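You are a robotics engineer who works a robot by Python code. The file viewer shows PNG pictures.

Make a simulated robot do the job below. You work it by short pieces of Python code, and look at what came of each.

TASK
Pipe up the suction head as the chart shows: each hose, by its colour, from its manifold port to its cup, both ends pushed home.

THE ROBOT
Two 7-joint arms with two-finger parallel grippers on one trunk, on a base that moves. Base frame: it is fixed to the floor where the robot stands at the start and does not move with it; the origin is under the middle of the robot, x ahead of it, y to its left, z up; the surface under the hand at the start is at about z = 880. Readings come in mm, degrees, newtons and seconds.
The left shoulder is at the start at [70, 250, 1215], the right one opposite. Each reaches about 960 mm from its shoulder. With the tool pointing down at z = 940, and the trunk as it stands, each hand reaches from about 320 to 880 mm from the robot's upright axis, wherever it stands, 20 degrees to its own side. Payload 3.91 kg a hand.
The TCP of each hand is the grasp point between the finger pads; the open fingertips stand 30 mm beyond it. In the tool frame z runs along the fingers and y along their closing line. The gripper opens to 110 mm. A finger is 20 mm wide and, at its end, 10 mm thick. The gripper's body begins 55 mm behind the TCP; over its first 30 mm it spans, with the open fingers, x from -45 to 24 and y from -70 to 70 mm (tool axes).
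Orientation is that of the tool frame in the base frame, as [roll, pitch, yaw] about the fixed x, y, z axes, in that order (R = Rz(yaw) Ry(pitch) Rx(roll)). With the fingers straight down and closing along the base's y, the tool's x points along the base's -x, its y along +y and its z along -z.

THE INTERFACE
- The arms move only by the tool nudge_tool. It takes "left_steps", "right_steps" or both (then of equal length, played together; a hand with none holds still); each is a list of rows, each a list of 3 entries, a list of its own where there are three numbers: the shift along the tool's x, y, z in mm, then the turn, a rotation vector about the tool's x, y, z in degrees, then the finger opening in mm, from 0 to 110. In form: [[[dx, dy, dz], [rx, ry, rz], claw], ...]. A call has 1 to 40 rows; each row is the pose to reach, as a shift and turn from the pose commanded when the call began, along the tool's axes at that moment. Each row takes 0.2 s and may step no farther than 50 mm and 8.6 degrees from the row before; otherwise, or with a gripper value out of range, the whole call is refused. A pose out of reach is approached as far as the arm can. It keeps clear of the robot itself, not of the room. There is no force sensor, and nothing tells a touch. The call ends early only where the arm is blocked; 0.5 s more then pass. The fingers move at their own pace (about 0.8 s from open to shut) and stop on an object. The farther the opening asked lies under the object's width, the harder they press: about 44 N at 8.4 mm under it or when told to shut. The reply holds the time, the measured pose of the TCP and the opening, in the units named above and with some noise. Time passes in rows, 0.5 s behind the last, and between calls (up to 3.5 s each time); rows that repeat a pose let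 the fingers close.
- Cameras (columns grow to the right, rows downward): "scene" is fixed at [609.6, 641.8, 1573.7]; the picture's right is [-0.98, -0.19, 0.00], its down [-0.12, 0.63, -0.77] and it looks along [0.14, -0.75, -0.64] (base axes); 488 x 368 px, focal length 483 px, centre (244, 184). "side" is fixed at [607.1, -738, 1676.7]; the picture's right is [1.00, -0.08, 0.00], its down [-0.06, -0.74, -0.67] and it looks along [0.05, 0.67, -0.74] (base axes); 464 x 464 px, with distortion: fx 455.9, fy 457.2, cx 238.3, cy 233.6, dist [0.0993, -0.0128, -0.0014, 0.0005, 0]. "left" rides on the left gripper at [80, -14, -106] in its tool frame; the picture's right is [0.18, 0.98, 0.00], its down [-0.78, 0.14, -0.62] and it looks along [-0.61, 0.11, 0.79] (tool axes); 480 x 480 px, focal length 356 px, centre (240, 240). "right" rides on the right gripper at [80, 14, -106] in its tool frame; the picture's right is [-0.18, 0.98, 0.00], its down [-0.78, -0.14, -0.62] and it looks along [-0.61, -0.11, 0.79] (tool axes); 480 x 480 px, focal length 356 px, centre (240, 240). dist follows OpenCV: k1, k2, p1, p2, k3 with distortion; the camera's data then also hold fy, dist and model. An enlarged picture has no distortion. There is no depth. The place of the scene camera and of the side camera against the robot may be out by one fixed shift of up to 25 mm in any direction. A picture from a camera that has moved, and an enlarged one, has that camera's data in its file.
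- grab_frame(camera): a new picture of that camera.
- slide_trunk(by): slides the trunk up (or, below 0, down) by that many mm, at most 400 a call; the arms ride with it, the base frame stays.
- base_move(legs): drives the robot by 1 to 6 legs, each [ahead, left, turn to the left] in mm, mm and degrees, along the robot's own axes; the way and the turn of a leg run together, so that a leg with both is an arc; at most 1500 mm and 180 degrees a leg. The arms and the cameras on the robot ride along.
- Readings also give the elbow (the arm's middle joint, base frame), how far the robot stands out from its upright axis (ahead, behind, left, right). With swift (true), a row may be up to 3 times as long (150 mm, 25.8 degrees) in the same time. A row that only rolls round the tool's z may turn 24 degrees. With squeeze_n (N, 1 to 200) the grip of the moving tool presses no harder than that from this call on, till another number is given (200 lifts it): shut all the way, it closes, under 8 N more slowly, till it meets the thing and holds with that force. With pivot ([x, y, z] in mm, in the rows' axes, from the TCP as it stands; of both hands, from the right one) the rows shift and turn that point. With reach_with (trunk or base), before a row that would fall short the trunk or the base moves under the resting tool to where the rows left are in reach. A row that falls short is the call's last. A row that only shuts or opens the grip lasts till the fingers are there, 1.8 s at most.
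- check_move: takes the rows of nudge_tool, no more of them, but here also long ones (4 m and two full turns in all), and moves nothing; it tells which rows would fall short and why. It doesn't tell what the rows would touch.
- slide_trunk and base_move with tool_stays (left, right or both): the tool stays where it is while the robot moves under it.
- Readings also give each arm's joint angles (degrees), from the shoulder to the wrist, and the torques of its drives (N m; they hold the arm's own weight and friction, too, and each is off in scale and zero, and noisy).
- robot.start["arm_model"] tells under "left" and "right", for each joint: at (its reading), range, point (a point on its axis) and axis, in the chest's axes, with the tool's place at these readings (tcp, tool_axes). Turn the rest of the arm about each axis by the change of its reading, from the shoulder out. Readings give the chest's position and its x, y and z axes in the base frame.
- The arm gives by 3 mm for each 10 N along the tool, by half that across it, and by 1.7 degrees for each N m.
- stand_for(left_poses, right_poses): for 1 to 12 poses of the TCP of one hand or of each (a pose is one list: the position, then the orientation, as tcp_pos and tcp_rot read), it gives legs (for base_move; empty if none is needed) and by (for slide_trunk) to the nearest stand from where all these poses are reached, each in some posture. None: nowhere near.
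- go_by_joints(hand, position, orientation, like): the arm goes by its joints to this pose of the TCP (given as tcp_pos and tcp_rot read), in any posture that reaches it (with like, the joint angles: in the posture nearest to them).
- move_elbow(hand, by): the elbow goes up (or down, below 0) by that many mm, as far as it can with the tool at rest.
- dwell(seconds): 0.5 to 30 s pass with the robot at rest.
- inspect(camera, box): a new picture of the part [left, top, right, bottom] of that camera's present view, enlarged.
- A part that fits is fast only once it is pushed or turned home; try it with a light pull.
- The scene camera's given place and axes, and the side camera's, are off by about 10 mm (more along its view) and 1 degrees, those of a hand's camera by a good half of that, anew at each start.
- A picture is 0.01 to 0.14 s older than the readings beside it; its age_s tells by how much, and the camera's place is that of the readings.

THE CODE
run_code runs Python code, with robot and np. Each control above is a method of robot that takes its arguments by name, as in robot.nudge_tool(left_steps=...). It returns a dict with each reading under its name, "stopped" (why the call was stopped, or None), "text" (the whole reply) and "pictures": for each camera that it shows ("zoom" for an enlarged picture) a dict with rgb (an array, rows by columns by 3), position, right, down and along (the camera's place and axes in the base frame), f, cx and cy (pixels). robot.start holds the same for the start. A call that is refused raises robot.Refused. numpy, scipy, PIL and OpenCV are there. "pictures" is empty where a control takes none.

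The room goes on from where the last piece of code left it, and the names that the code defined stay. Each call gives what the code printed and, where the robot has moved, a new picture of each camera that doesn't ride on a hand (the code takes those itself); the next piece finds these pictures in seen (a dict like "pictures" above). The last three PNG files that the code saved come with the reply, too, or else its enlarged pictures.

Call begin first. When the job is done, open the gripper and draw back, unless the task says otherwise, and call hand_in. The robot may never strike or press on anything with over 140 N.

Request:
begin()

```text
The code runs in /workdir/runs/start0.
t: 0.0
left_tcp_pos: [624.5, 39.2, 1172.6]
left_tcp_rot: [179.9, -0.1, 179.9]
left_finger_gap: 110.0
left_joint angles: [105.0, 19.0, -89.7, 82.2, -76.7, 96.9, -115.9]
left_joint torques: [25.43, 2.19, 10.91, -2.72, -0.08, 0.1, -0.2]
left_elbow: [443.8, 359.2, 1315.5]
right_tcp_pos: [468.8, -336.8, 1164.0]
right_tcp_rot: [180.0, -0.1, 180.0]
right_finger_gap: 110.0
right_joint angles: [-20.5, 130.1, 25.4, 118.6, -56.7, 72.6, -140.4]
right_joint torques: [12.97, 14.17, 6.19, -4.44, 0.03, 0.16, -0.18]
right_elbow: [178.5, -552.7, 1455.9]
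trunk travel left (down, up): [-650.0, 290.0]
robot x, y, heading: [-0.0, 1.3, 0.2]
stands out: [676.0, 290.0, 429.0, 640.0]
chest position: [3.8, 0.3, 1214.0]
chest axes: [[1.0, 0.0, -0.0037], [0.0, 1.0, 0.001], [0.0037, -0.001, 1.0]]
at 0 s; pictures: scene, side
```

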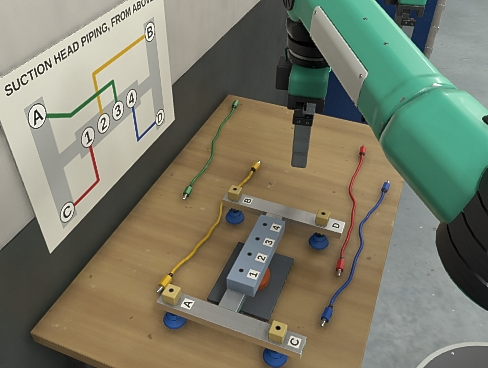

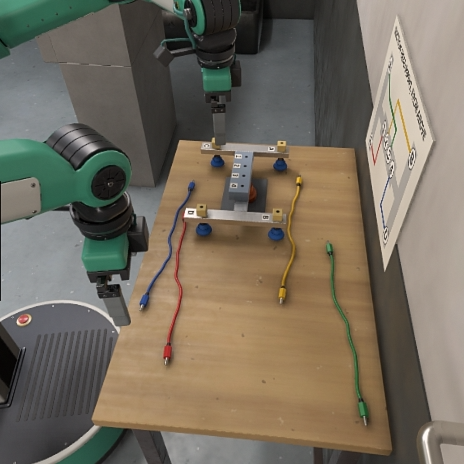

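```python
from PIL import Image
import cv2, json
def save(p,name):
    Image.fromarray(np.asarray(p['rgb']).astype(np.uint8)).save(name)
print(robot.start.keys())
print(robot.start['arm_model'])
r=robot.inspect(camera='scene',box=[0,0,190,260]); save(r['pictures']['zoom'],'chart.png')
print({k:v for k,v in r['pictures']['zoom'].items() if k!='rgb'}, r['pictures']['zoom']['rgb'].shape)
r=robot.grab_frame(camera='left'); save(r['pictures']['left'],'l.png'); L0=r['pictures']['left']
print({k:v for k,v in L0.items() if k!='rgb'})
r=robot.grab_frame(camera='right'); save(r['pictures']['right'],'r.png'); R0=r['pictures']['right']
print(r['text'])
```

```text
dict_keys(['stopped', 'text', 't', 'left_tcp_pos', 'left_tcp_rot', 'left_finger_gap', 'left_joint angles', 'left_joint torques', 'left_elbow', 'right_tcp_pos', 'right_tcp_rot', 'right_finger_gap', 'right_joint angles', 'right_joint torques', 'right_elbow', 'trunk travel left (down, up)', 'robot x, y, heading', 'stands out', 'chest position', 'chest axes', 'pictures', 'arm_model'])
{'left': {'at': [104.99, 18.95, -89.65, 82.22, -76.73, 96.94, -115.88], 'range': [[-66.0, 170.0], [-23.0, 147.0], [-147.0, 147.0], [2.0, 144.0], [-164.0, 164.0], [-115.0, 115.0], [-172.0, 172.0]], 'point': [[65.5, 175.7, 0.4], [65.5, 251.3, 0.3], [175.0, 290.3, 30.0], [436.8, 362.4, 101.2], [505.2, 265.7, 120.7], [614.1, 41.0, 152.0], [614.4, 41.0, 97.1]], 'axis': [[0.0, -1.0, 0.001], [-0.2623, 0.001, 0.965], [-0.9127, -0.3251, -0.2477], [0.2642, -0.0067, -0.9645], [-0.4326, 0.8929, -0.1247], [0.8996, 0.4366, 0.0053], [-0.0065, 0.0011, 1.0]], 'slides': [False, False, False, False, False, False, False], 'tcp': [615.3, 40.8, -37.9], 'tool_axes': [[-1.0, -0.0001, -0.0065], [-0.0001, 1.0, -0.0011], [0.0065, -0.0011, -1.0]]}, 'right': {'at': [-20.47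, 130.11, 25.36, 118.64, -56.7, 72.56, -140.38], 'range': [[-66.0, 170.0], [-23.0, 147.0], [-147.0, 147.0], [2.0, 144.0], [-164.0, 164.0], [-115.0, 115.0], [-172.0, 172.0]], 'point': [[65.5, -173.1, 0.8], [65.5, -248.7, 0.8], [92.2, -340.4, 73.5], [173.9, -548.9, 242.8], [274.3, -487.6, 218.4], [459.6, -334.6, 144.1], [460.0, -334.6, 89.1]], 'axis': [[0.0, -1.0, 0.001], [-0.9381, 0.0004, 0.3463], [0.2231, -0.7642, 0.6051], [-0.1625, 0.583, 0.7961], [0.7367, 0.6084, -0.2952], [-0.6378, 0.7702, -0.0045], [0.0065, -0.0005, -1.0]], 'slides': [False, False, False, False, False, False, False], 'tcp': [460.8, -334.7, -45.9], 'tool_axes': [[-1.0, -0.0002, -0.0065], [-0.0002, 1.0, -0.0005], [0.0065, -0.0005, -1.0]]}}
{'position': array([ 609.6,  641.8, 1573.7]), 'right': array([-0.9824, -0.1869,  0.    ]), 'down': array([-0.1201,  0.6312, -0.7663]), 'along': array([ 0.1432, -0.7528, -0.6425]), 'f': 684.1, 'cx': 345.4, 'cy': 260.4, 'age_s': 0.065} (368, 488, 3)
{'position': array([ 545.1,   24.8, 1277.5]), 'right': array([-1.778e-01,  9.841e-01,  5.000e-04]), 'down': array([0.776 , 0.1399, 0.6151]), 'along': array([ 0.6052,  0.1098, -0.7885]), 'f': 356.4, 'cx': 240.0, 'cy': 240.0, 'age_s': 0.035}
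taken
at 0 s; pictures: chart.png, l.png, r.png
```

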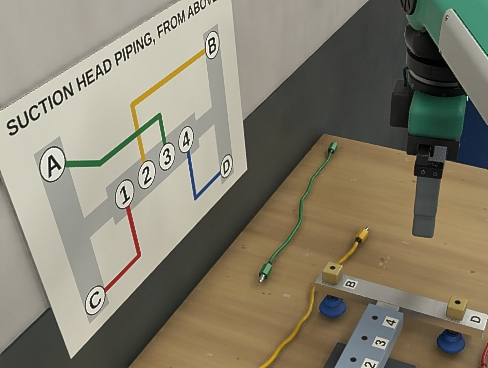

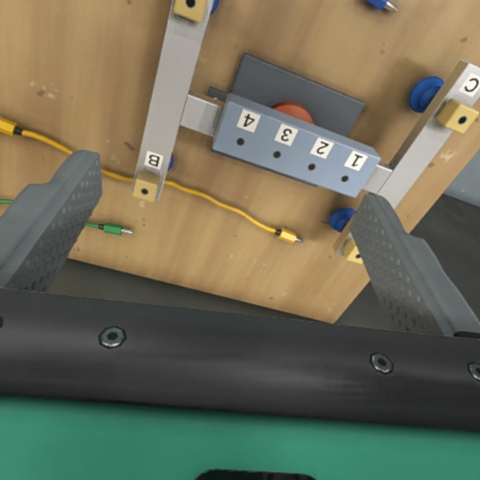

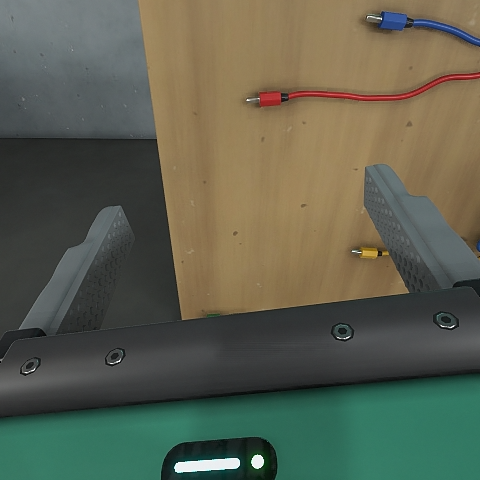

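```python
r=robot.inspect(camera='scene',box=[20,40,180,230]); save(r['pictures']['zoom'],'chart.png')
r=robot.inspect(camera='scene',box=[145,170,360,368]); save(r['pictures']['zoom'],'head.png')
r=robot.inspect(camera='side',box=[175,120,315,260]); save(r['pictures']['zoom'],'head2.png')
```

```text
at 0 s; pictures: chart.png, head.png, head2.png
```

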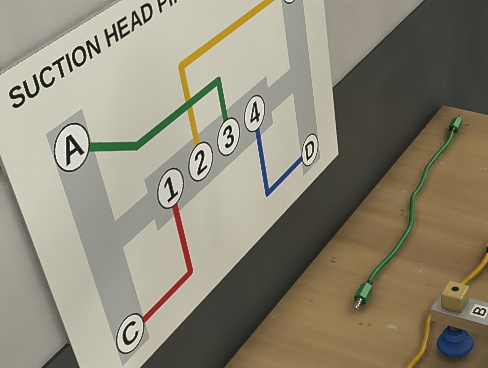

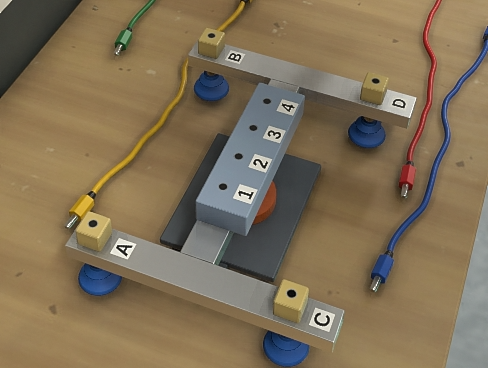

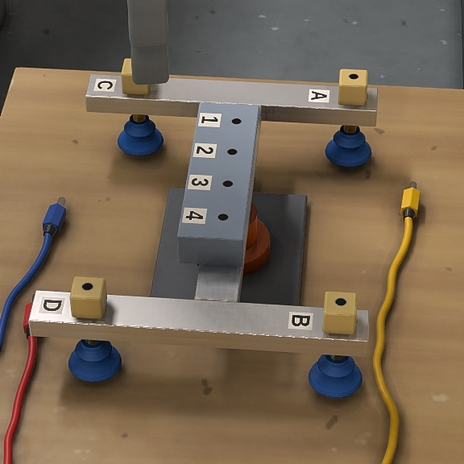

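```python
r=robot.inspect(camera='right',box=[235,60,315,140]); save(r['pictures']['zoom'],'a.png')
r=robot.inspect(camera='left',box=[200,70,400,270]); save(r['pictures']['zoom'],'b.png')
r=robot.inspect(camera='left',box=[90,140,200,250]); save(r['pictures']['zoom'],'c.png')
```

```text
at 0 s; pictures: a.png, b.png, c.png
```

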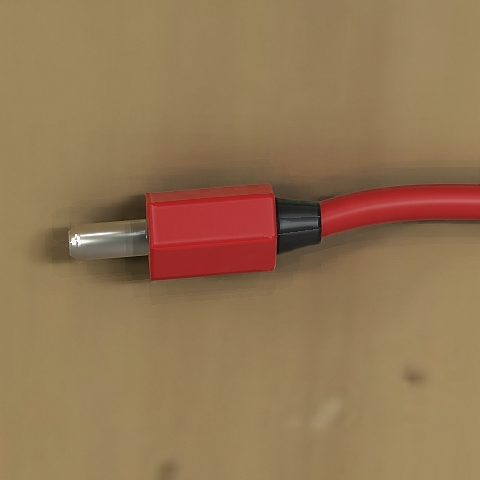

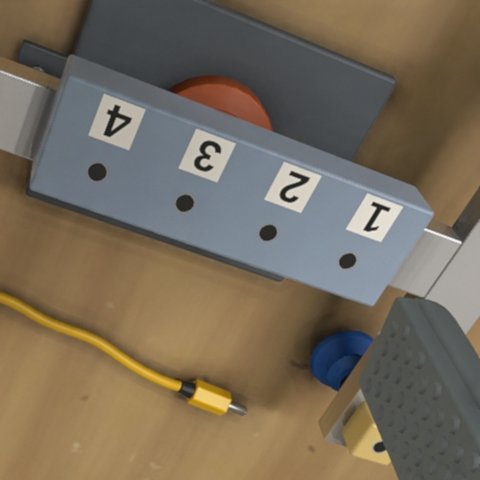

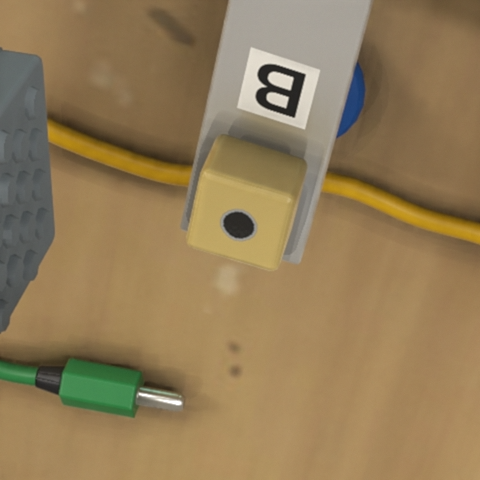

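```python
from scipy.spatial.transform import Rotation as Rot
from scipy.optimize import least_squares
np.set_printoptions(precision=2,suppress=True,linewidth=160)
def ray(p,u,v):
    x=(u-p['cx'])/p['f']; y=(v-p['cy'])/p.get('fy',p['f'])
    if 'dist' in p and p['dist'] is not None:
        K=np.array([[p['f'],0,p['cx']],[0,p.get('fy',p['f']),p['cy']],[0,0,1]])
        x,y=cv2.undistortPoints(np.array([[[u,v]]],float),K,np.array(p['dist'],float))[0,0]
    d=x*np.array(p['right'])+y*np.array(p['down'])+np.array(p['along'])
    return np.array(p['position'],float),d/np.linalg.norm(d)
def tri(rays):
    A=np.zeros((3,3));b=np.zeros(3)
    for o,d in rays:
        M=np.eye(3)-np.outer(d,d);A+=M;b+=M@o
    X=np.linalg.solve(A,b)
    return X,[float(np.linalg.norm(np.cross(X-o,d))) for o,d in rays]
def onz(p,u,v,z):
    o,d=ray(p,u,v); return o+d*(z-o[2])/d[2]
def proj(p,X):
    v=np.array(X)-p['position']; z=v@p['along']
    return np.array([p['cx']+p['f']*(v@p['right'])/z,p['cy']+p['f']*(v@p['down'])/z])
S0=robot.start['pictures']['scene']; D0=robot.start['pictures']['side']
zs=robot.inspect(camera='scene',box=[145,170,360,368])['pictures']['zoom']
zd=robot.inspect(camera='side',box=[175,120,315,260])['pictures']['zoom']
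pts={'1':[(223,186),(236,121),(345,179)],'2':[(238,156),(232,152),(312,167)],'3':[(253,128),(228,183),(277,155)],'4':[(267,101),(223,217),(240,142)],
'A':[(93,224),(353,77),None],'B':[(211,37),(340,300),(144.5,191.5)],'C':[(291,293),None,(463,120)],'D':[(376,81),(88,288),(191,3)]}
P0={}
for k,v in pts.items():
    rs=[ray(c,*uv) for c,uv in zip([zs,zd,L0],v) if uv]
    X,e=tri(rs);P0[k]=X;print(k,X,np.array(e))
for n,a,b in [('red1',(340,266),None),('red2',(362,151),(167,352)),('blue1',(327,314),(191,186)),('blue2',(385,187),(144,300)),('yel1',(165,282),(298,181)),('yel2',(255,166),(282,293)),('gr1',(187,191),(329,248)),('gr2',(235,104),(363,409))]:
    print(n,onz(S0,*a,887), onz(D0,*b,887) if b else None, tri([ray(S0,*a),ray(D0,*b)]) if b else None)
for uv in [(31,334),(225,93),(402,120)]: print(onz(S0,*uv,880))
for uv in [(93,421),(391,452),(354,149),(180,141)]: print(onz(D0,*uv,880))
```

```text
1 [697.68 152.64 972.38] [10.45  2.04  8.51]
2 [691.27 117.13 972.54] [10.38  1.72  8.74]
3 [684.69  81.72 973.43] [9.45 1.08 8.44]
4 [677.9   45.67 974.06] [9.06 0.87 8.24]
A [798.58 206.83 969.03] [7.8 7.8]
B [748.73 -38.39 969.64] [9.8  1.48 8.98]
C [627.78 238.43 963.49] [9.16 9.16]
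D [581.17  -8.9  967.7 ] [6.46 1.58 7.27]
red1 [545.32  34.82 887.  ] None None
red2 [ 506.68 -337.36  887.  ] [ 505.51 -311.57  887.  ] (array([ 507.92, -318.73,  900.16]), [0.7162929313951854, 0.7162929313953303])
blue1 [562.81 144.05 887.  ] [553.75 151.93 887.  ] (array([558.57, 146.87, 891.19]), [4.521224724212942, 4.521224724212882])
blue2 [ 456.66 -210.57  887.  ] [ 454.89 -191.02  887.  ] (array([ 457.88, -198.2 ,  897.15]), [1.0176261052232944, 1.0176261052232676])
yel1 [850.09 130.35 887.  ] [831.83 149.58 887.  ] (array([837.35, 140.26, 898.11]), [8.359135599857765, 8.359135599857611])
yel2 [ 749.76 -231.24  887.  ] [ 740.67 -196.19  887.  ] (array([ 741.89, -207.79,  904.76]), [4.1616867486914835, 4.161686748691599])
gr1 [ 879.96 -116.36  887.  ] [864.12 -82.18 887.  ] (array([865.64, -94.64, 904.58]), [6.889089742017138, 6.8890897420171475])
gr2 [ 851.14 -495.21  887.  ] [ 843.85 -442.13  887.  ] (array([ 839.1 , -451.37,  912.68]), [2.8320041392243747, 2.8320041392245603])
[1034.24  267.87  880.  ]
[ 894.25 -561.63  880.  ]
[ 401.81 -508.95  880.  ]
[ 384.91 -423.23  880.  ]
[ 871.78 -508.73  880.  ]
[1011.18  277.39  880.  ]
[523.76 354.2  880.  ]
at 0 s; pictures: 011_zoom.png, 012_zoom.png
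```

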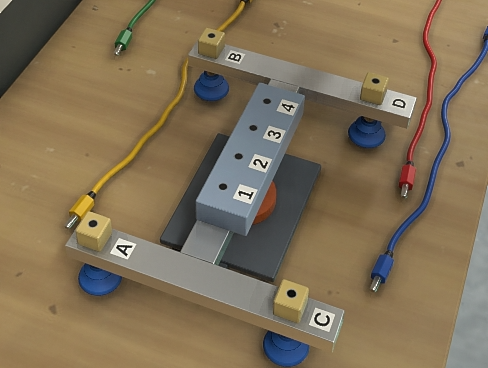

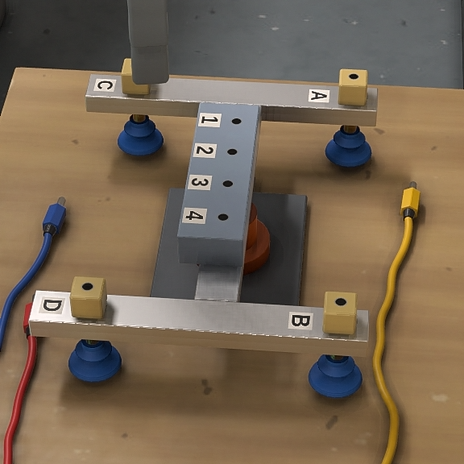

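```python
a=[];b=[]
for i in range(10):
    r=robot.grab_frame(camera='left'); p=r['pictures']['left']
    a.append(np.r_[p['position'],np.array(p['along'])*1000])
print(r.keys()); print(np.array(a))
for i in range(6):
    r=robot.dwell(seconds=0.5); b.append(np.r_[r['left_tcp_pos'],r['left_tcp_rot'],r['left_joint torques']])
print(np.array(b)); print(r['text'])
r=robot.check_move(left_steps=[[[0,0,-30],[0,0,0],110],[[-600,0,-30],[0,0,0],110]]); print(r)
```

```text
dict_keys(['stopped', 'text', 'taken', 'pictures'])
[[ 545.1   24.8 1277.5  605.2  109.8 -788.5]
 [ 545.1   24.8 1277.5  605.2  109.8 -788.5]
 [ 545.1   24.8 1277.5  605.2  109.8 -788.5]
 [ 545.1   24.8 1277.5  605.2  109.8 -788.5]
 [ 545.1   24.8 1277.5  605.2  109.8 -788.5]
 [ 545.1   24.8 1277.5  605.2  109.8 -788.5]
 [ 545.1   24.8 1277.5  605.2  109.8 -788.5]
 [ 545.1   24.8 1277.5  605.2  109.8 -788.5]
 [ 545.1   24.8 1277.5  605.2  109.8 -788.5]
 [ 545.1   24.8 1277.5  605.2  109.8 -788.5]]
[[ 624.6    38.7  1172.7   179.9    -0.1   179.9    26.02    1.53   11.27   -3.34   -0.08    0.07   -0.16]
 [ 624.6    38.8  1172.7   179.9    -0.1   179.9    25.61    1.79   10.63   -3.64   -0.12    0.13   -0.16]
 [ 624.6    38.8  1172.7   179.9    -0.1   179.9    25.65    1.79   11.16   -3.23   -0.01    0.14   -0.11]
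 [ 624.6    38.9  1172.7   179.9    -0.1   179.9    25.92    2.28   10.97   -3.19   -0.13    0.15   -0.11]
 [ 624.6    38.8  1172.7   179.9    -0.1   179.9    25.61    1.4    10.64   -3.27   -0.09    0.09   -0.2 ]
 [ 624.6    38.8  1172.7   179.9    -0.1   179.9    25.77    0.92   11.32   -3.19   -0.09    0.05   -0.19]]
t: 3.1
left_tcp_pos: [624.6, 38.8, 1172.7]
left_tcp_rot: [179.9, -0.1, 179.9]
left_finger_gap: 110.0
left_joint angles: [105.0, 18.9, -89.7, 82.1, -76.7, 97.0, -115.9]
left_joint torques: [25.77, 0.92, 11.32, -3.19, -0.09, 0.05, -0.19]
left_elbow: [443.0, 360.6, 1313.7]
right_tcp_pos: [468.9, -337.1, 1163.8]
right_tcp_rot: [179.9, -0.1, 180.0]
right_finger_gap: 110.0
right_joint angles: [-20.5, 130.1, 25.3, 118.6, -56.7, 72.6, -140.5]
right_joint torques: [13.36, 14.63, 6.29, -4.42, -0.03, 0.12, -0.14]
right_elbow: [177.9, -549.7, 1456.7]
trunk travel left (down, up): [-650.0, 290.0]
robot x, y, heading: [-0.0, 1.3, 0.2]
stands out: [677.0, 290.0, 429.0, 640.0]
chest position: [3.8, 0.3, 1214.0]
chest axes: [[1.0, 0.0, -0.0037], [0.0, 1.0, 0.0011], [0.0037, -0.0011, 1.0]]
{'stopped': None, 'text': 'left hand would fall short: row 2 (row 2: the arm is stretched; short by 430.0 mm and 0.0 degrees; no clear posture reaches the last pose from here; it does with the base 600.0 mm ahead and 0.0 to the left; with reach_with the robot looks for a place from which the rows are in reach)', 'left hand would fall short': 'row 2 (row 2: the arm is stretched; short by 430.0 mm and 0.0 degrees; no clear posture reaches the last pose from here; it does with the base 600.0 mm ahead and 0.0 to the left; with reach_with the robot looks for a place from which the rows are in reach)', 'pictures': {}}
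at 3 s; pictures: scene, side
```

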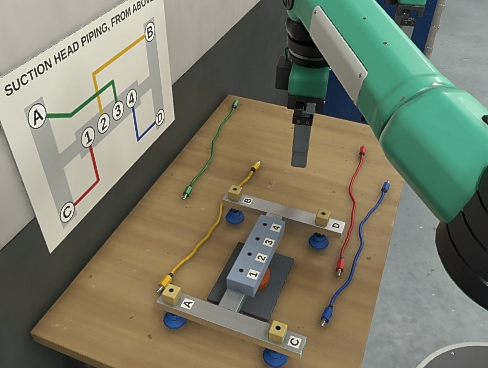

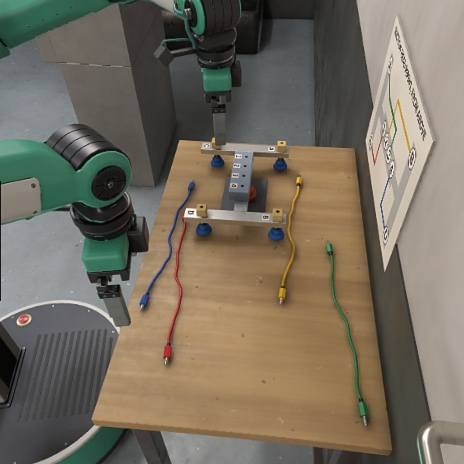

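```python
r=robot.inspect(camera='side',box=[20,120,240,340]); save(r['pictures']['zoom'],'a.png'); za=r['pictures']['zoom']
r=robot.inspect(camera='side',box=[140,0,300,160]); save(r['pictures']['zoom'],'b.png'); zb=r['pictures']['zoom']
r=robot.inspect(camera='scene',box=[200,10,400,175]); save(r['pictures']['zoom'],'c.png'); zc=r['pictures']['zoom']
print(za['f'],zb['f'],zc['f'])
```

```text
970.1 1330.4 1077.9
at 3 s; pictures: a.png, b.png, c.png
```

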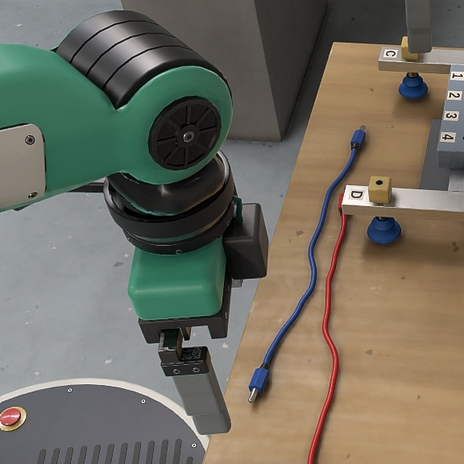

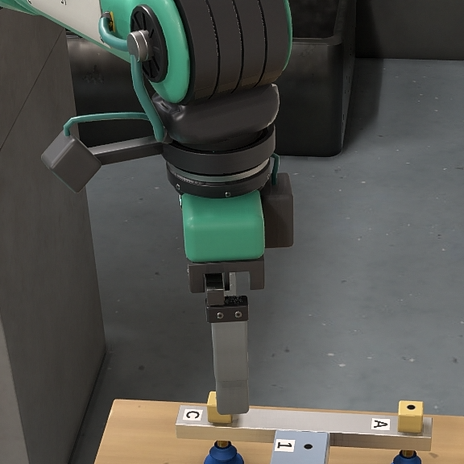

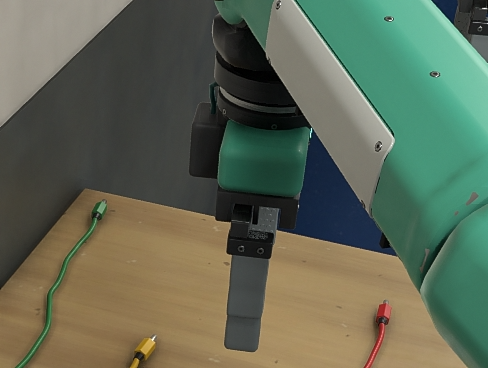

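```python
ST=dict(r=robot.dwell(seconds=0.5)); GRIP={'left':110,'right':110}
Rd=np.diag([-1.,1,-1])
def Rz(a): return Rot.from_euler('z',a,degrees=True).as_matrix()
def Ry(a): return Rot.from_euler('y',a,degrees=True).as_matrix()
def Rx(a): return Rot.from_euler('x',a,degrees=True).as_matrix()
def ori(yaw,pitch=0,roll=0): return Rz(yaw)@Ry(-pitch)@Rx(roll)@Rd
def rpy(R): return list(map(float,Rot.from_matrix(R).as_euler('xyz',degrees=True)))
def pose(h,r=None):
    r=r or ST['r']
    return np.array(r[h+'_tcp_pos'],float),Rot.from_euler('xyz',r[h+'_tcp_rot'],degrees=True).as_matrix()
def rows_to(h,ways,grip=None,mm=30,deg=6,pivot=None):
    # ways: list of (pos,R) absolute TCP poses; interpolation about optional tool-frame pivot
    p0,R0=pose(h); g=GRIP[h] if grip is None else grip
    pv=np.zeros(3) if pivot is None else np.array(pivot,float)
    rows=[];pa,Ra=p0,R0
    for pb,Rb in ways:
        pb=np.array(pb,float)
        rv=Rot.from_matrix(Ra.T@Rb).as_rotvec(); qa=pa+Ra@pv; qb=pb+Rb@pv
        n=int(max(1,np.ceil(max(np.linalg.norm(pb-pa),np.linalg.norm(qb-qa))/mm),np.ceil(np.degrees(np.linalg.norm(rv))/deg)))
        for i in range(1,n+1):
            s=i/n; R=Ra@Rot.from_rotvec(rv*s).as_matrix(); p=qa+(qb-qa)*s-R@pv
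            rows.append((p,R))
        pa,Ra=pb,Rb
    return rows,g
def rel(rows,p0,R0,g):
    return [[list(map(float,R0.T@(p-p0))),list(map(float,np.degrees(Rot.from_matrix(R0.T@R).as_rotvec()))),float(g)] for p,R in rows]
def chk(h,ways,**k):
    p0,R0=pose(h)
    rows,g=rows_to(h,ways,mm=k.get('mm',80),deg=k.get('deg',20))
    return robot.check_move(**{h+'_steps':rel(rows[:40],p0,R0,g)})['text']
def path(h,ways,grip=None,mm=30,deg=6,pivot=None,verbose=True,**kw):
    rows,g=rows_to(h,ways,grip,mm,deg,pivot); GRIP[h]=g
    p0,R0=pose(h)
    while rows:
        n=1
        while n<min(40,len(rows)) and np.degrees(Rot.from_matrix(R0.T@rows[n][1]).magnitude())<170: n+=1
        part,rows=rows[:n],rows[n:]
        r=robot.nudge_tool(**{h+'_steps':rel(part,p0,R0,g)},**kw); ST['r']=r
        p0,R0=part[-1]
        p,R=pose(h); e=np.linalg.norm(p-p0); ea=np.degrees(Rot.from_matrix(R.T@R0).magnitude())
        if r['stopped'] or e>6 or ea>3:
            print('!! stopped:',r['stopped'],'err',round(e,1),round(ea,1),[l for l in r['text'].split('\n') if 'short' in l]); return False
    if verbose: print(h,'at',p,'err %.1f mm %.1f deg'%(e,ea),'gap',r[h+'_finger_gap'],'q',r[h+'_joint angles'],'elbow',r[h+'_elbow'])
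    return True
def go(h,p,R=None,**k):
    return path(h,[(p,pose(h)[1] if R is None else R)],**k)
def grip(h,g,**kw):
    GRIP[h]=g; ST['r']=robot.nudge_tool(**{h+'_steps':[[[0,0,0],[0,0,0],g]]},**kw); print(h,'gap',ST['r'][h+'_finger_gap'],ST['r']['stopped'])
CAMP={'left':np.array([80,-14,-106.]),'right':np.array([80,14,-106.])}
def camR(p): return np.array([p['right'],p['down'],p['along']],float).T
CAMR={}
for h in ['left','right']:
    p=robot.grab_frame(camera=h)['pictures'][h]; t,R=pose(h)
    CAMR[h]=R.T@camR(p); print(h,R.T@(p['position']-t)); print(np.round(CAMR[h].T,4).tolist())
def viewpose(h,X,R,dist,uv=(240,150)):
    d=CAMR[h]@np.array([(uv[0]-240)/356.4,(uv[1]-240)/356.4,1]); d/=np.linalg.norm(d)
    return np.array(X)-R@(CAMP[h]+d*dist)
HC=np.array([688,99,968.])
for yaw,pit,roll in [(0,0,0),(0,-30,0),(-50,-25,0),(-90,-10,0),(-50,15,0),(30,-10,0),(0,-15,25),(0,-15,-25)]:
    R=ori(yaw,pit,roll); p=viewpose('left',HC,R,260); print(yaw,pit,roll,p,chk('left',[(p,R)])[:150])
```

```text
left [  79.56  -15.75 -105.69]
[[0.18, 0.9837, 0.0004], [-0.7766, 0.1423, -0.6138], [-0.6038, 0.1102, 0.7895]]
right [  79.68   14.18 -105.54]
[[-0.1793, 0.9838, -0.0004], [-0.7754, -0.1415, -0.6154], [-0.6055, -0.11, 0.7883]]
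0 0 0 [ 665.23   94.29 1100.09] every row is in reach
0 -30 0 [ 734.33   94.29 1093.78] left hand would fall short: row 2 (row 2: joint 6 at its end (1 is at the shoulder); short by 7.0 mm and 2.0 degrees; no clear posture reaches the las
-50 -25 0 [ 707.01   69.01 1097.34] left hand would fall short: row 3 (row 3: joint 6, 7 at its end (1 is at the shoulder); short by 24.0 mm and 11.0 degrees; another posture of the arm 
-90 -10 0 [ 683.29   98.48 1102.04] left hand would fall short: row 3, 4, 5 (row 3: joint 7 at its end (1 is at the shoulder); short by 4.0 mm and 3.0 degrees; another posture of the arm
-50 15 0 [ 648.28  139.01 1089.7 ] every row is in reach
30 -10 0 [ 690.81   95.18 1102.04] every row is in reach
0 -15 25 [ 696.48   38.9  1087.61] every row is in reach
0 -15 -25 [ 697.51  150.56 1091.45] every row is in reach
at 4 s; pictures: scene, side
```

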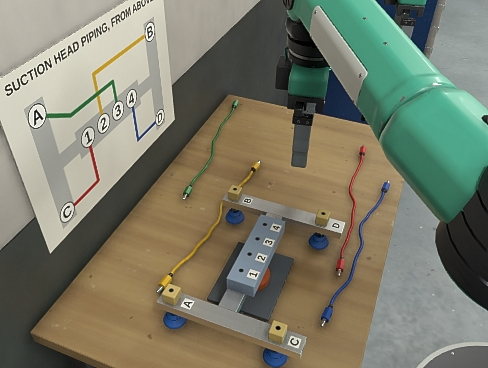

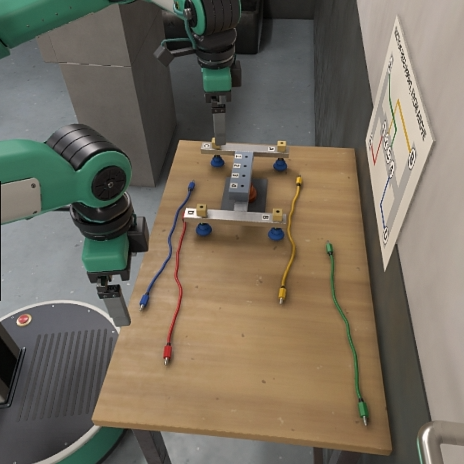

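```python
print(ST['r']['left_tcp_pos'],ST['r']['left_tcp_rot'])
for i in range(6):
    ST['r']=robot.dwell(seconds=0.5)
    for h in ['left','right']:
        p=robot.grab_frame(camera=h)['pictures'][h]; t,R=pose(h)
        print(h,t,ST['r'][h+'_tcp_rot'],p['position'],R.T@(p['position']-t),np.degrees(Rot.from_matrix(CAMR[h].T@R.T@camR(p)).as_rotvec()))
```

```text
[624.6, 38.8, 1172.7] [179.9, -0.1, 179.9]
left [ 624.6   38.8 1172.7] [179.9, -0.1, 179.9] [ 545.2   23.  1278.5] [  79.56  -15.75 -105.69] [-0.  0. -0.]
right [ 468.9 -337.1 1163.8] [179.9, -0.1, 180.0] [ 389.4 -323.1 1269.5] [  79.68   14.18 -105.54] [ 0. -0.  0.]
left [ 624.6   38.8 1172.7] [179.9, -0.1, 179.9] [ 545.2   23.  1278.5] [  79.56  -15.75 -105.69] [ 0. -0.  0.]
right [ 468.9 -337.1 1163.8] [179.9, -0.1, 180.0] [ 389.4 -323.1 1269.5] [  79.68   14.18 -105.54] [ 0. -0.  0.]
left [ 624.6   38.8 1172.7] [179.9, -0.1, 179.9] [ 545.2   23.  1278.5] [  79.56  -15.75 -105.69] [ 0. -0.  0.]
right [ 468.9 -337.1 1163.8] [179.9, -0.1, 180.0] [ 389.4 -323.1 1269.5] [  79.68   14.18 -105.54] [ 0. -0.  0.]
left [ 624.6   38.8 1172.7] [179.9, -0.1, 179.9] [ 545.2   23.  1278.5] [  79.56  -15.75 -105.69] [ 0. -0.  0.]
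right [ 468.9 -337.1 1163.8] [179.9, -0.1, 180.0] [ 389.4 -323.1 1269.5] [  79.68   14.18 -105.54] [ 0. -0.  0.]
left [ 624.6   38.8 1172.7] [179.9, -0.1, 179.9] [ 545.2   23.  1278.5] [  79.56  -15.75 -105.69] [-0.  0. -0.]
right [ 468.9 -337.1 1163.8] [179.9, -0.1, 180.0] [ 389.4 -323.1 1269.5] [  79.68   14.18 -105.54] [-0.  0. -0.]
left [ 624.6   38.8 1172.7] [179.9, -0.1, 179.9] [ 545.2   23.  1278.5] [  79.56  -15.75 -105.69] [ 0. -0.  0.]
right [ 468.9 -337.1 1163.8] [179.9, -0.1, 180.0] [ 389.4 -323.1 1269.5] [  79.68   14.18 -105.54] [ 0. -0.  0.]
at 7 s; pictures: scene, side
```

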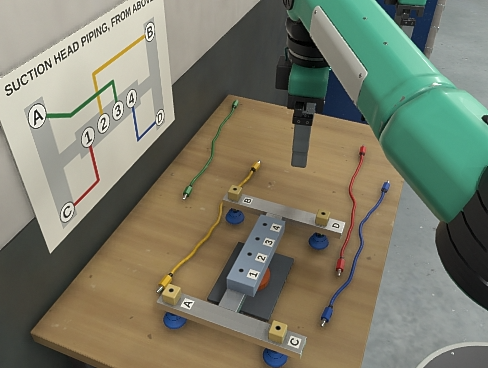

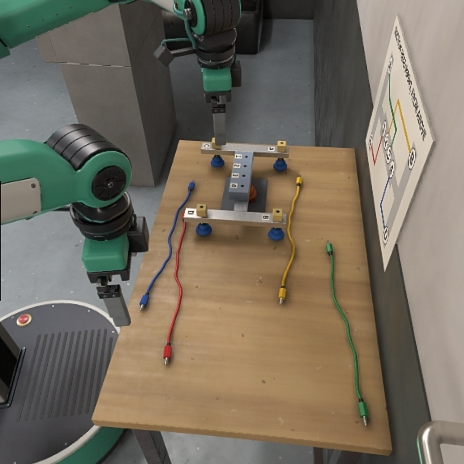

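```python
CAMR0={h:CAMR[h].copy() for h in CAMR}; CAMP0={h:CAMP[h].copy() for h in CAMP}
def fix(p,h):
    t,R=pose(h); q=dict(p); q['tcp']=t; q['R']=R; q['h']=h; q['raw']=(np.array(p['position']),camR(p)); q['gap']=ST['r'][h+'_finger_gap']
    return refit(q)
def refit(q):
    h=q['h']; C=q['R']@CAMR[h]; q['position']=q['tcp']+q['R']@CAMP[h]; q['right'],q['down'],q['along']=C.T; return q
def snap(h): return fix(robot.grab_frame(camera=h)['pictures'][h],h)
def camnow(h):
    t,R=pose(h); return refit(dict(tcp=t,R=R,h=h,f=356.4,cx=240.,cy=240.))
def zoom(h,uv,size=80):
    l=int(np.clip(round(uv[0]-size/2),0,480-size)); t=int(np.clip(round(uv[1]-size/2),0,480-size))
    return fix(robot.inspect(camera=h,box=[l,t,l+size,t+size])['pictures']['zoom'],h)
def zoomX(h,X,size=80): return zoom(h,proj(camnow(h),X),size)
def sheet(ims,name,cols=3,sz=None):
    ims=[np.asarray(i['rgb'] if isinstance(i,dict) else i).astype(np.uint8) for i in ims]
    if sz: ims=[cv2.resize(i,(sz,int(sz*i.shape[0]/i.shape[1])),interpolation=cv2.INTER_AREA) for i in ims]
    H=max(i.shape[0] for i in ims);W=max(i.shape[1] for i in ims); n=len(ims); cols=min(cols,n); rws=-(-n//cols)
    out=np.zeros((H*rws,W*cols,3),np.uint8)
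    for k,i in enumerate(ims): out[k//cols*H:k//cols*H+i.shape[0],k%cols*W:k%cols*W+i.shape[1]]=i
    Image.fromarray(out).save(name)
VIEWS={'left':[],'right':[]}
def record(h):
    ST['r']=robot.dwell(seconds=0.5)
    f=snap(h); zs={}
    for k,X in P0.items():
        uv=proj(f,X)
        if 10<uv[0]<470 and 10<uv[1]<310: zs[k]=zoom(h,uv)
    VIEWS[h].append((f,zs))
record('left')
for yaw,pit,roll,dist in [(0,0,0,250),(0,-20,0,330),(0,-15,25,260),(0,-15,-25,260),(-50,15,0,260),(40,0,0,300),(80,0,0,260),(0,20,0,280)]:
    R=ori(yaw,pit,roll); p=viewpose('left',HC,R,dist); c=chk('left',[(p,R)])
    if c.startswith('every') and p[2]>1070:
        go('left',p,R); record('left')
    else: print('skip',p,c[:100])
sheet([v[0] for v in VIEWS['left']],'a.png',3,400)
```

```text
left at [ 669.4   96.3 1090.1] err 1.6 mm 0.2 deg gap 110.0 q [98.4, 23.6, -92.8, 79.6, -82.7, 91.9, -124.1] elbow [444.1, 391.3, 1268.2]
left at [ 706.1   88.8 1169. ] err 1.8 mm 0.5 deg gap 110.0 q [103.1, 8.8, -95.1, 44.8, -66.0, 112.3, -140.7] elbow [459.2, 292.6, 1301.2]
left at [ 695.3   40.2 1087.6] err 1.8 mm 0.5 deg gap 110.0 q [102.9, -3.6, -113.8, 45.3, -71.8, 110.1, -139.4] elbow [458.3, 202.9, 1297.7]
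left at [ 698.4  151.4 1088.8] err 2.9 mm 0.1 deg gap 110.0 q [97.0, 29.7, -96.0, 65.5, -54.9, 87.0, -141.8] elbow [425.6, 429.4, 1255.0]
left at [ 648.   140.2 1092. ] err 2.6 mm 0.4 deg gap 110.0 q [91.8, 37.6, -83.3, 95.1, -89.9, 82.2, -172.1] elbow [397.6, 480.4, 1227.0]
left at [ 662.6   67.3 1135.7] err 1.7 mm 0.3 deg gap 110.0 q [98.0, 20.1, -85.4, 77.4, -84.2, 98.7, -81.7] elbow [449.0, 370.4, 1269.4]
left at [ 690.    76.3 1099.6] err 1.5 mm 0.3 deg gap 110.0 q [95.9, 19.2, -87.5, 72.9, -86.2, 95.8, -46.1] elbow [452.5, 362.8, 1255.6]
left at [ 607.8   93.8 1098.6] err 1.0 mm 0.5 deg gap 110.0 q [99.2, 32.1, -91.4, 106.0, -101.3, 85.2, -105.6] elbow [413.4, 448.2, 1268.3]
at 31 s; pictures: scene, side, a.png
```

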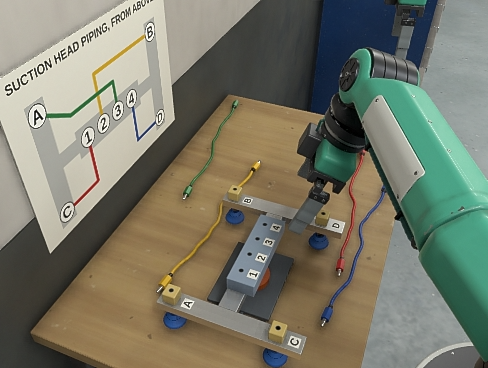

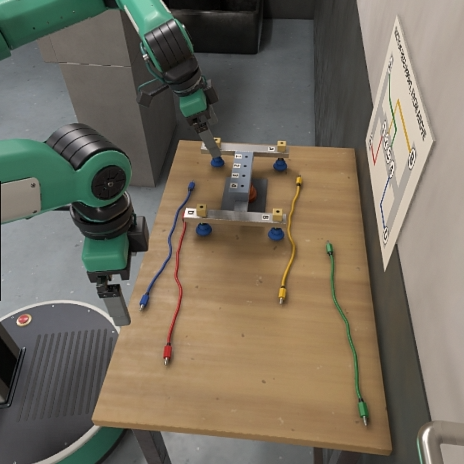

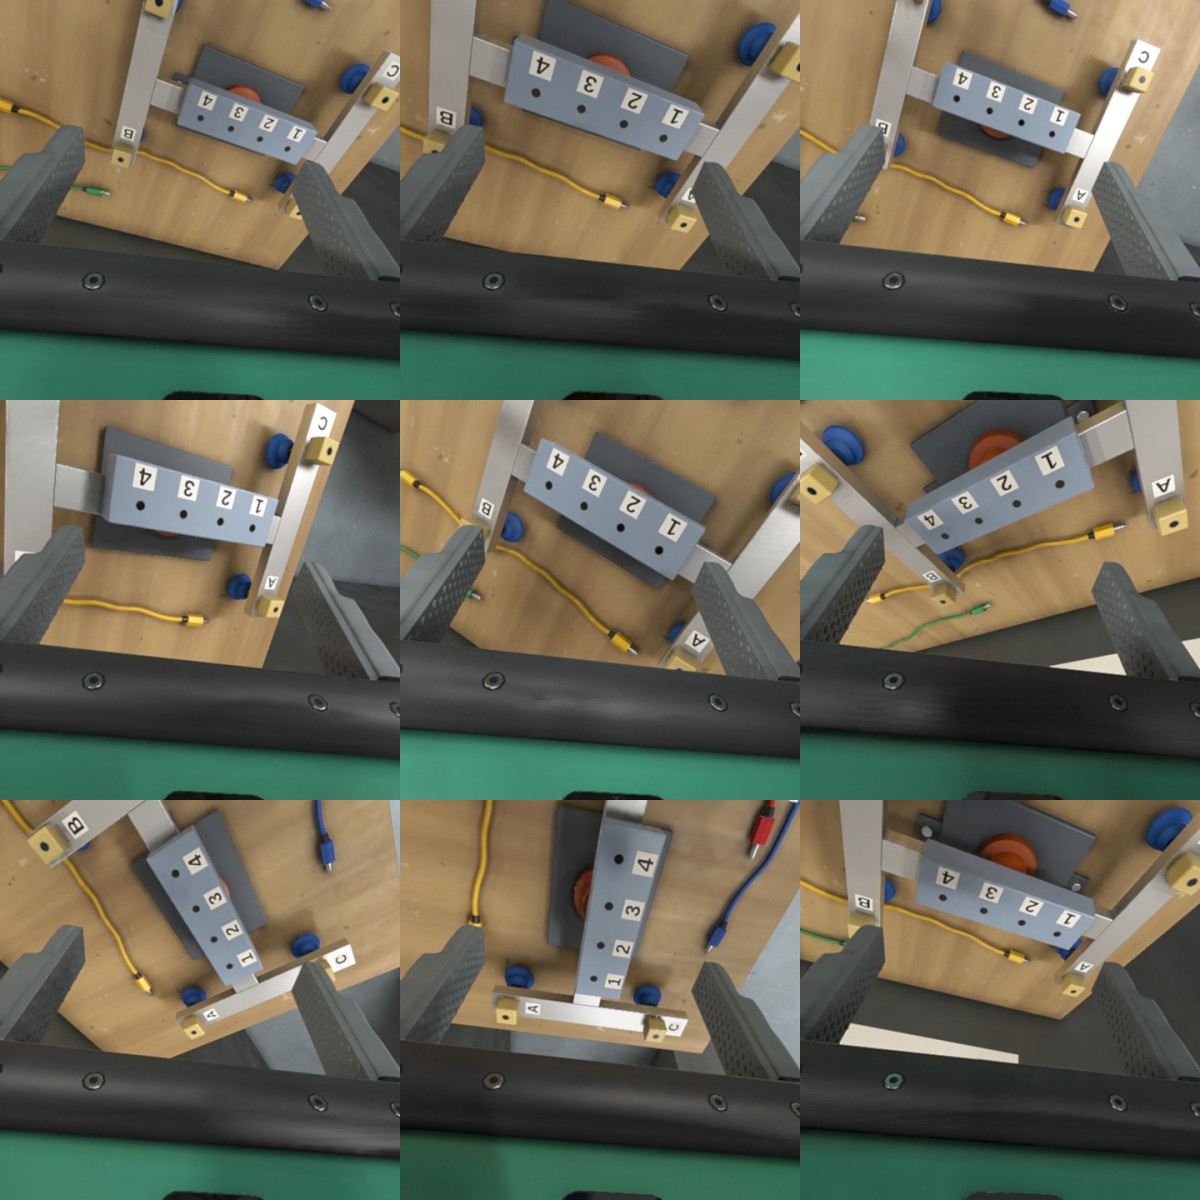

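```python
def holes(z,X,rmm=3.2,thr=None):
    im=cv2.GaussianBlur(np.asarray(z['rgb']).astype(np.float32).max(2),(0,0),1.2)
    d=(np.array(X)-z['position'])@z['along']; r=rmm*z['f']/d; c=proj(z,X)
    out=[]
    for th in ([thr] if thr else [85,70,55,100]):
        cs,_=cv2.findContours((im<th).astype(np.uint8),cv2.RETR_LIST,cv2.CHAIN_APPROX_NONE)
        for k in cs:
            if len(k)<20: continue
            e=cv2.fitEllipse(k); a=max(e[1])/2;b=min(e[1])/2; A=cv2.contourArea(k)
            if 0.7*r<a<1.4*r and b>0.25*a and abs(A/(np.pi*a*b)-1)<0.04 and cv2.arcLength(k,True)<1.15*np.pi*(3*(a+b)-np.sqrt((3*a+b)*(a+3*b))):
                out.append((np.linalg.norm(np.array(e[0])-c),np.array(e[0])+0.5,a*d/z['f'],e))
        if out: break
    out.sort(key=lambda t:t[0]); return out
def detect(h):
    obs=[];ims=[]
    for i,(f,zs) in enumerate(VIEWS[h]):
        for k,z in zs.items():
            refit(z); o=holes(z,P0[k]); im=np.asarray(z['rgb']).astype(np.uint8).copy()
            if o: obs.append((i,k,z,o[0][1],o[0][2])); cv2.ellipse(im,o[0][3],(255,0,0),3)
            cv2.putText(im,f'{i}{k}',(10,60),0,2,(0,255,0),4); ims.append(im)
    sheet(ims,'a.png',10,130); return obs
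OBS={'left':detect('left')}
print([(o[0],o[1],round(o[4],2)) for o in OBS['left']])
```

```text
[(0, '1', np.float64(3.57)), (0, '2', np.float64(3.53)), (0, '3', np.float64(3.45)), (0, '4', np.float64(3.5)), (0, 'A', np.float64(2.83)), (0, 'B', np.float64(3.52)), (0, 'C', np.float64(4.23)), (1, '1', np.float64(3.63)), (1, '2', np.float64(3.55)), (1, '3', np.float64(3.53)), (1, '4', np.float64(3.77)), (1, 'A', np.float64(3.5)), (1, 'B', np.float64(3.34)), (2, '1', np.float64(3.57)), (2, '2', np.float64(3.64)), (2, '3', np.float64(3.66)), (2, '4', np.float64(3.73)), (2, 'A', np.float64(3.37)), (2, 'C', np.float64(3.83)), (3, '1', np.float64(3.59)), (3, '2', np.float64(3.59)), (3, '3', np.float64(3.59)), (3, '4', np.float64(3.67)), (3, 'A', np.float64(3.34)), (3, 'B', np.float64(2.52)), (3, 'C', np.float64(3.94)), (4, '1', np.float64(3.62)), (4, '2', np.float64(3.66)), (4, '3', np.float64(3.68)), (4, '4', np.float64(3.74)), (4, 'B', np.float64(2.72)), (5, '1', np.float64(3.68)), (5, '2', np.float64(3.6)), (5, '3', np.float64(3.6)), (5, '4', np.float64(3.72)), (5, 'A', np.float64(4.13)), (5, 'B', np.float64(3.47)), (5, 'D', np.float64(4.41)), (6, '1', np.float64(3.48)), (6, '2', np.float64(3.53)), (6, '3', np.float64(3.52)), (6, '4', np.float64(3.7)), (6, 'A', np.float64(3.29)), (6, 'B', np.float64(4.2)), (6, 'C', np.float64(2.58)), (7, '1', np.float64(3.4)), (7, '2', np.float64(3.53)), (7, '3', np.float64(3.45)), (7, '4', np.float64(3.85)), (7, 'A', np.float64(3.4)), (7, 'C', np.float64(3.32)), (8, '1', np.float64(3.55)), (8, '2', np.float64(3.46)), (8, '3', np.float64(3.53)), (8, '4', np.float64(3.68)), (8, 'A', np.float64(3.42)), (8, 'C', np.float64(4.41))]
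at 31 s; pictures: a.png
```

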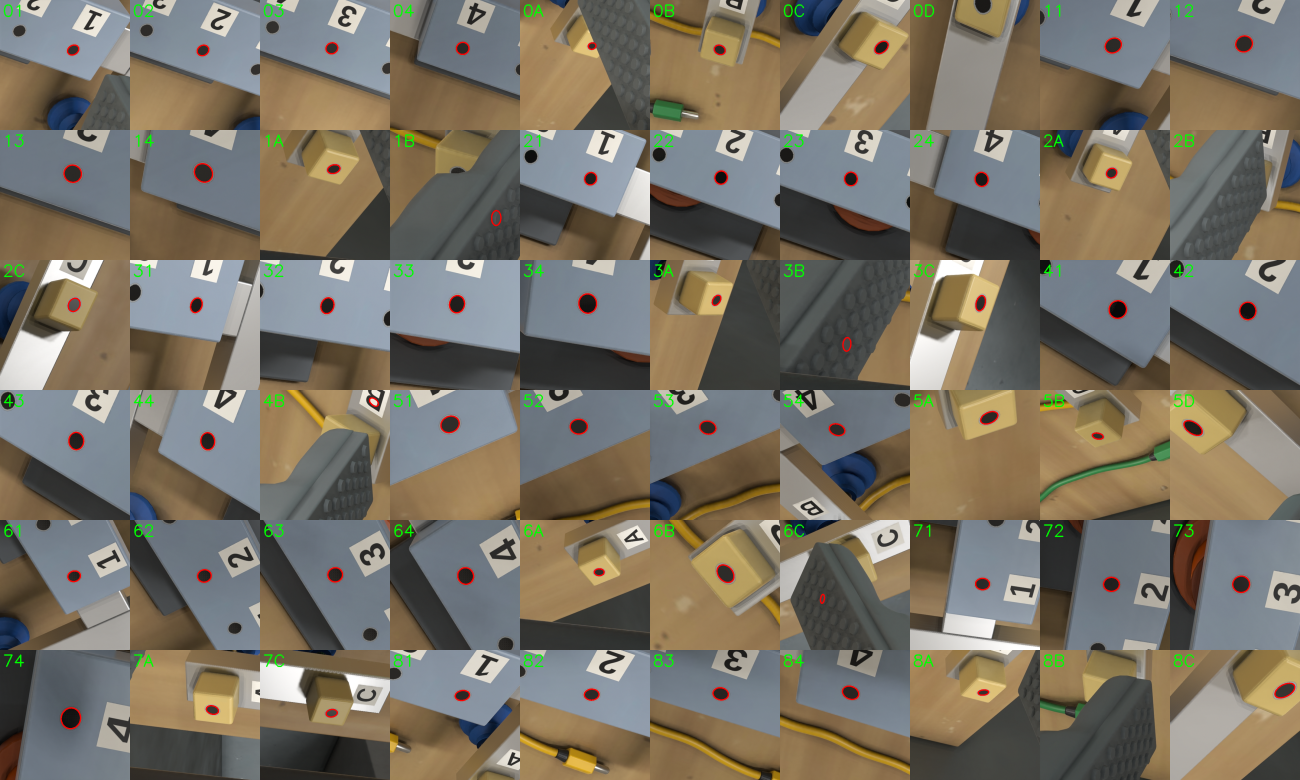

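```python
bad={(0,'A'),(1,'B'),(3,'B'),(4,'B'),(6,'C')}
OBS['left']=[o for o in OBS['left'] if (o[0],o[1]) not in bad]
KEYS=list(P0)
def bundle(hands,sp=0.4,sr=0.1,freef=False,show=True):
    views=[(h,i) for h in hands for i in sorted({o[0] for o in OBS[h]})]
    def unpack(x):
        cams={h:x[7*j:7*j+7] for j,h in enumerate(hands)}; n=7*len(hands)
        P={k:x[n+3*j:n+3*j+3] for j,k in enumerate(KEYS)}; n+=3*len(KEYS)
        V={v:x[n+6*j:n+6*j+6] for j,v in enumerate(views)}
        return cams,P,V
    def res(x,det=False):
        cams,P,V=unpack(x); out=[]
        for h in hands:
            c=cams[h]; cp=CAMP0[h]+c[:3]; cR=CAMR0[h]@Rot.from_rotvec(c[3:6],degrees=True).as_matrix()
            for i,k,z,uv,_ in OBS[h]:
                v=V[(h,i)]; R=z['R']@Rot.from_rotvec(v[3:],degrees=True).as_matrix(); t=z['tcp']+v[:3]
                q=(R@cR).T@(P[k]-t-R@cp); f=z['f']*(1+c[6])
                out+=list((np.array([z['cx'],z['cy']])+f*q[:2]/q[2]-uv)/1.0)
        if det: return np.array(out)
        for h in hands: out+=list(cams[h][:3]/8)+list(cams[h][3:6]/1.0)+[cams[h][6]/(0.02 if freef else 1e-5)]
        for v in V.values(): out+=list(v[:3]/sp)+list(v[3:]/sr)
        for k in KEYS: out+=list((P[k]-P0[k])/50)
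        return np.array(out)
    x0=np.r_[np.zeros(7*len(hands)),np.concatenate([P0[k] for k in KEYS]),np.zeros(6*len(views))]
    s=least_squares(res,x0,loss='soft_l1',f_scale=2,x_scale='jac'); cams,P,V=unpack(s.x)
    sd=np.sqrt(np.diag(np.linalg.inv(s.jac.T@s.jac)))
    if show:
        print('rms px',res(s.x,True).std(),'max',abs(res(s.x,True)).max())
        for j,h in enumerate(hands): print(h,cams[h][:6],'f',round(cams[h][6],4),'sd',sd[7*j:7*j+7])
        for k in KEYS: print(k,P[k])
        for v in V: print(v,V[v])
    return cams,P,V
cams,P,V=bundle(['left'])
_=bundle(['left'],freef=True)
```

```text
rms px 0.24452312802556403 max 0.8902713267809759
left [-0.68  2.03  0.77 -0.41 -0.02  0.6 ] f 0.0 sd [0.71 0.55 1.38 0.09 0.13 0.17 0.  ]
1 [692.42 157.64 968.36]
2 [685.7  122.07 968.39]
3 [678.97  86.49 968.43]
4 [672.25  50.88 968.44]
A [789.76 211.91 962.36]
B [743.21 -35.46 962.41]
C [621.69 243.73 962.08]
D [574.93  -3.65 962.21]
('left', 0) [-0.36 -0.65 -0.08  0.1   0.1  -0.02]
('left', 1) [-0.2  -0.12  0.34 -0.02 -0.01 -0.07]
('left', 2) [ 0.49  0.06 -0.3   0.06 -0.08 -0.08]
('left', 3) [-0.3  -0.16 -0.61  0.04 -0.04  0.09]
('left', 4) [-0.33 -0.15  0.12  0.02  0.06  0.02]
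('left', 5) [ 0.57  0.32 -0.08 -0.11 -0.02 -0.02]
('left', 6) [ 0.27  0.22 -0.17  0.01  0.01  0.03]
('left', 7) [-0.15 -0.04  0.53 -0.   -0.01  0.06]
('left', 8) [ 0.13  0.46  0.23 -0.09 -0.01 -0.  ]
rms px 0.24795140752925154 max 1.040380444119819
left [-0.52  1.95  0.77 -0.4  -0.    0.58] f 0.0031 sd [0.74 0.56 1.37 0.09 0.13 0.17 0.  ]
1 [692.38 157.5  968.35]
2 [685.68 122.01 968.41]
3 [678.99  86.51 968.45]
4 [672.3   50.99 968.44]
A [789.36 211.6  962.41]
B [743.18 -35.11 962.35]
C [621.79 243.44 961.94]
D [575.25  -3.57 962.12]
('left', 0) [-0.38 -0.58 -0.04  0.1   0.1  -0.02]
('left', 1) [-0.2  -0.12  0.36 -0.03 -0.02 -0.07]
('left', 2) [ 0.48  0.05 -0.3   0.06 -0.07 -0.08]
('left', 3) [-0.29 -0.16 -0.61  0.04 -0.04  0.07]
('left', 4) [-0.33 -0.15  0.14  0.02  0.06  0.02]
('left', 5) [ 0.6   0.29 -0.11 -0.1  -0.02 -0.  ]
('left', 6) [ 0.28  0.22 -0.21  0.01  0.01  0.02]
('left', 7) [-0.15 -0.04  0.53 -0.01 -0.01  0.06]
('left', 8) [ 0.11  0.44  0.22 -0.1  -0.01 -0.01]
at 31 s; pictures: none, as the robot has not moved
```

```python
P0.update({k:P[k].copy() for k in KEYS})
def setcam(h,c):
    CAMP[h]=CAMP0[h]+c[:3]; CAMR[h]=CAMR0[h]@Rot.from_rotvec(c[3:6],degrees=True).as_matrix()
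setcam('left',cams['left'])
w=[((590,150,1170),ori(0,10)),((520,450,1170),ori(10,0))]
print(chk('left',w)); path('left',w)
print(chk('right',[((600,-100,1150),ori(0,0))]))
go('right',(600,-100,1150),ori(0,0))
for yaw,pit,roll,dist in [(0,0,0,320),(0,0,0,250),(0,-15,0,300),(0,-10,25,260),(0,-5,-20,260),(50,15,0,260),(90,0,0,300),(45,0,0,300),(-25,10,0,270),(0,25,0,280)]:
    R=ori(yaw,pit,roll); p=viewpose('right',HC,R,dist); c=chk('right',[(p,R)])
    if c.startswith('every') and p[2]>1070:
        go('right',p,R); record('right')
    else: print('skip',yaw,pit,roll,p,c[:130])
OBS['right']=detect('right')
```

```text
every row is in reach
left at [ 518.4  448.5 1171.3] err 2.5 mm 0.1 deg gap 110.0 q [107.1, 71.9, -87.8, 103.1, -80.3, 106.4, -137.2] elbow [207.3, 623.6, 1254.9]
right hand would fall short: row 4 (row 4: joint 1, 2 at its end (1 is at the shoulder); short by 40.0 mm and 0.0 degrees; another posture of the arm reaches the last pose; with reach_with the robot looks for a place from which the rows are in reach)
!! stopped: None err 40.9 0.1 ['right hand out of reach, approached as far as the arm can: row 8 (row 8: joint 1, 2 at its end (1 is at the shoulder); short by 10.0 mm and 0.0 degrees)']
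skip 0 0 0 [ 640.9   108.03 1154.77] right hand would fall short: row 1, 2, 3, 4 (row 1: joint 1, 2 at its end (1 is at the shoulder); short by 61.0 mm and 0.0 degrees
skip 0 0 0 [ 668.7   102.99 1090.73] right hand would fall short: row 1, 2, 3, 4 (row 1: joint 1, 2 at its end (1 is at the shoulder); short by 63.0 mm and 0.0 degrees
skip 0 -15 0 [ 693.78  106.59 1140.87] right hand would fall short: row 1, 2, 3, 4 (row 1: joint 1, 2 at its end (1 is at the shoulder); short by 65.0 mm and 4.0 degrees
skip 0 -10 25 [ 686.19   47.54 1091.71] right hand would fall short: row 1, 2, 3 (row 1: joint 1, 2 at its end (1 is at the shoulder); short by 70.0 mm and 8.0 degrees; a
skip 0 -5 -20 [ 675.48  148.53 1091.87] right hand would fall short: row 1, 2, 3, 4 (row 1: joint 1, 2 at its end (1 is at the shoulder); short by 75.0 mm and 6.0 degrees
skip 50 15 0 [ 648.     58.67 1089.36] right hand would fall short: row 1, 2, 3 (row 1: joint 1, 2 at its end (1 is at the shoulder); short by 68.0 mm and 17.0 degrees; 
skip 90 0 0 [ 680.41   59.85 1136.47] right hand would fall short: row 1, 2, 3, 4, 5 (row 1: joint 1, 2 at its end (1 is at the shoulder); short by 42.0 mm and 17.0 deg
skip 45 0 0 [ 654.94   76.68 1136.47] right hand would fall short: row 1, 2, 3 (row 1: joint 1, 2 at its end (1 is at the shoulder); short by 73.0 mm and 15.0 degrees; 
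skip -25 10 0 [ 643.79  125.61 1102.15] right hand would fall short: row 1, 2, 3, 4 (row 1: joint 1, 2 at its end (1 is at the shoulder); short by 66.0 mm and 6.0 degrees
skip 0 25 0 [ 596.25  105.15 1090.91] right hand would fall short: row 1, 2, 3, 4 (row 1: joint 1, 2 at its end (1 is at the shoulder); short by 59.0 mm and 6.0 degrees
Traceback (most recent call last):
  File "code12", line 15, in <module>
    OBS['right']=detect('right')
                 ~~~~~~^^^^^^^^^
  File "code10", line 22, in detect
    sheet(ims,'a.png',10,130); return obs
    ~~~~~^^^^^^^^^^^^^^^^^^^^
  File "code9", line 18, in sheet
    H=max(i.shape[0] for i in ims);W=max(i.shape[1] for i in ims); n=len(ims); cols=min(cols,n); rws=-(-n//cols)
ValueError: max() iterable argument is empty
at 38 s; pictures: scene, side
```

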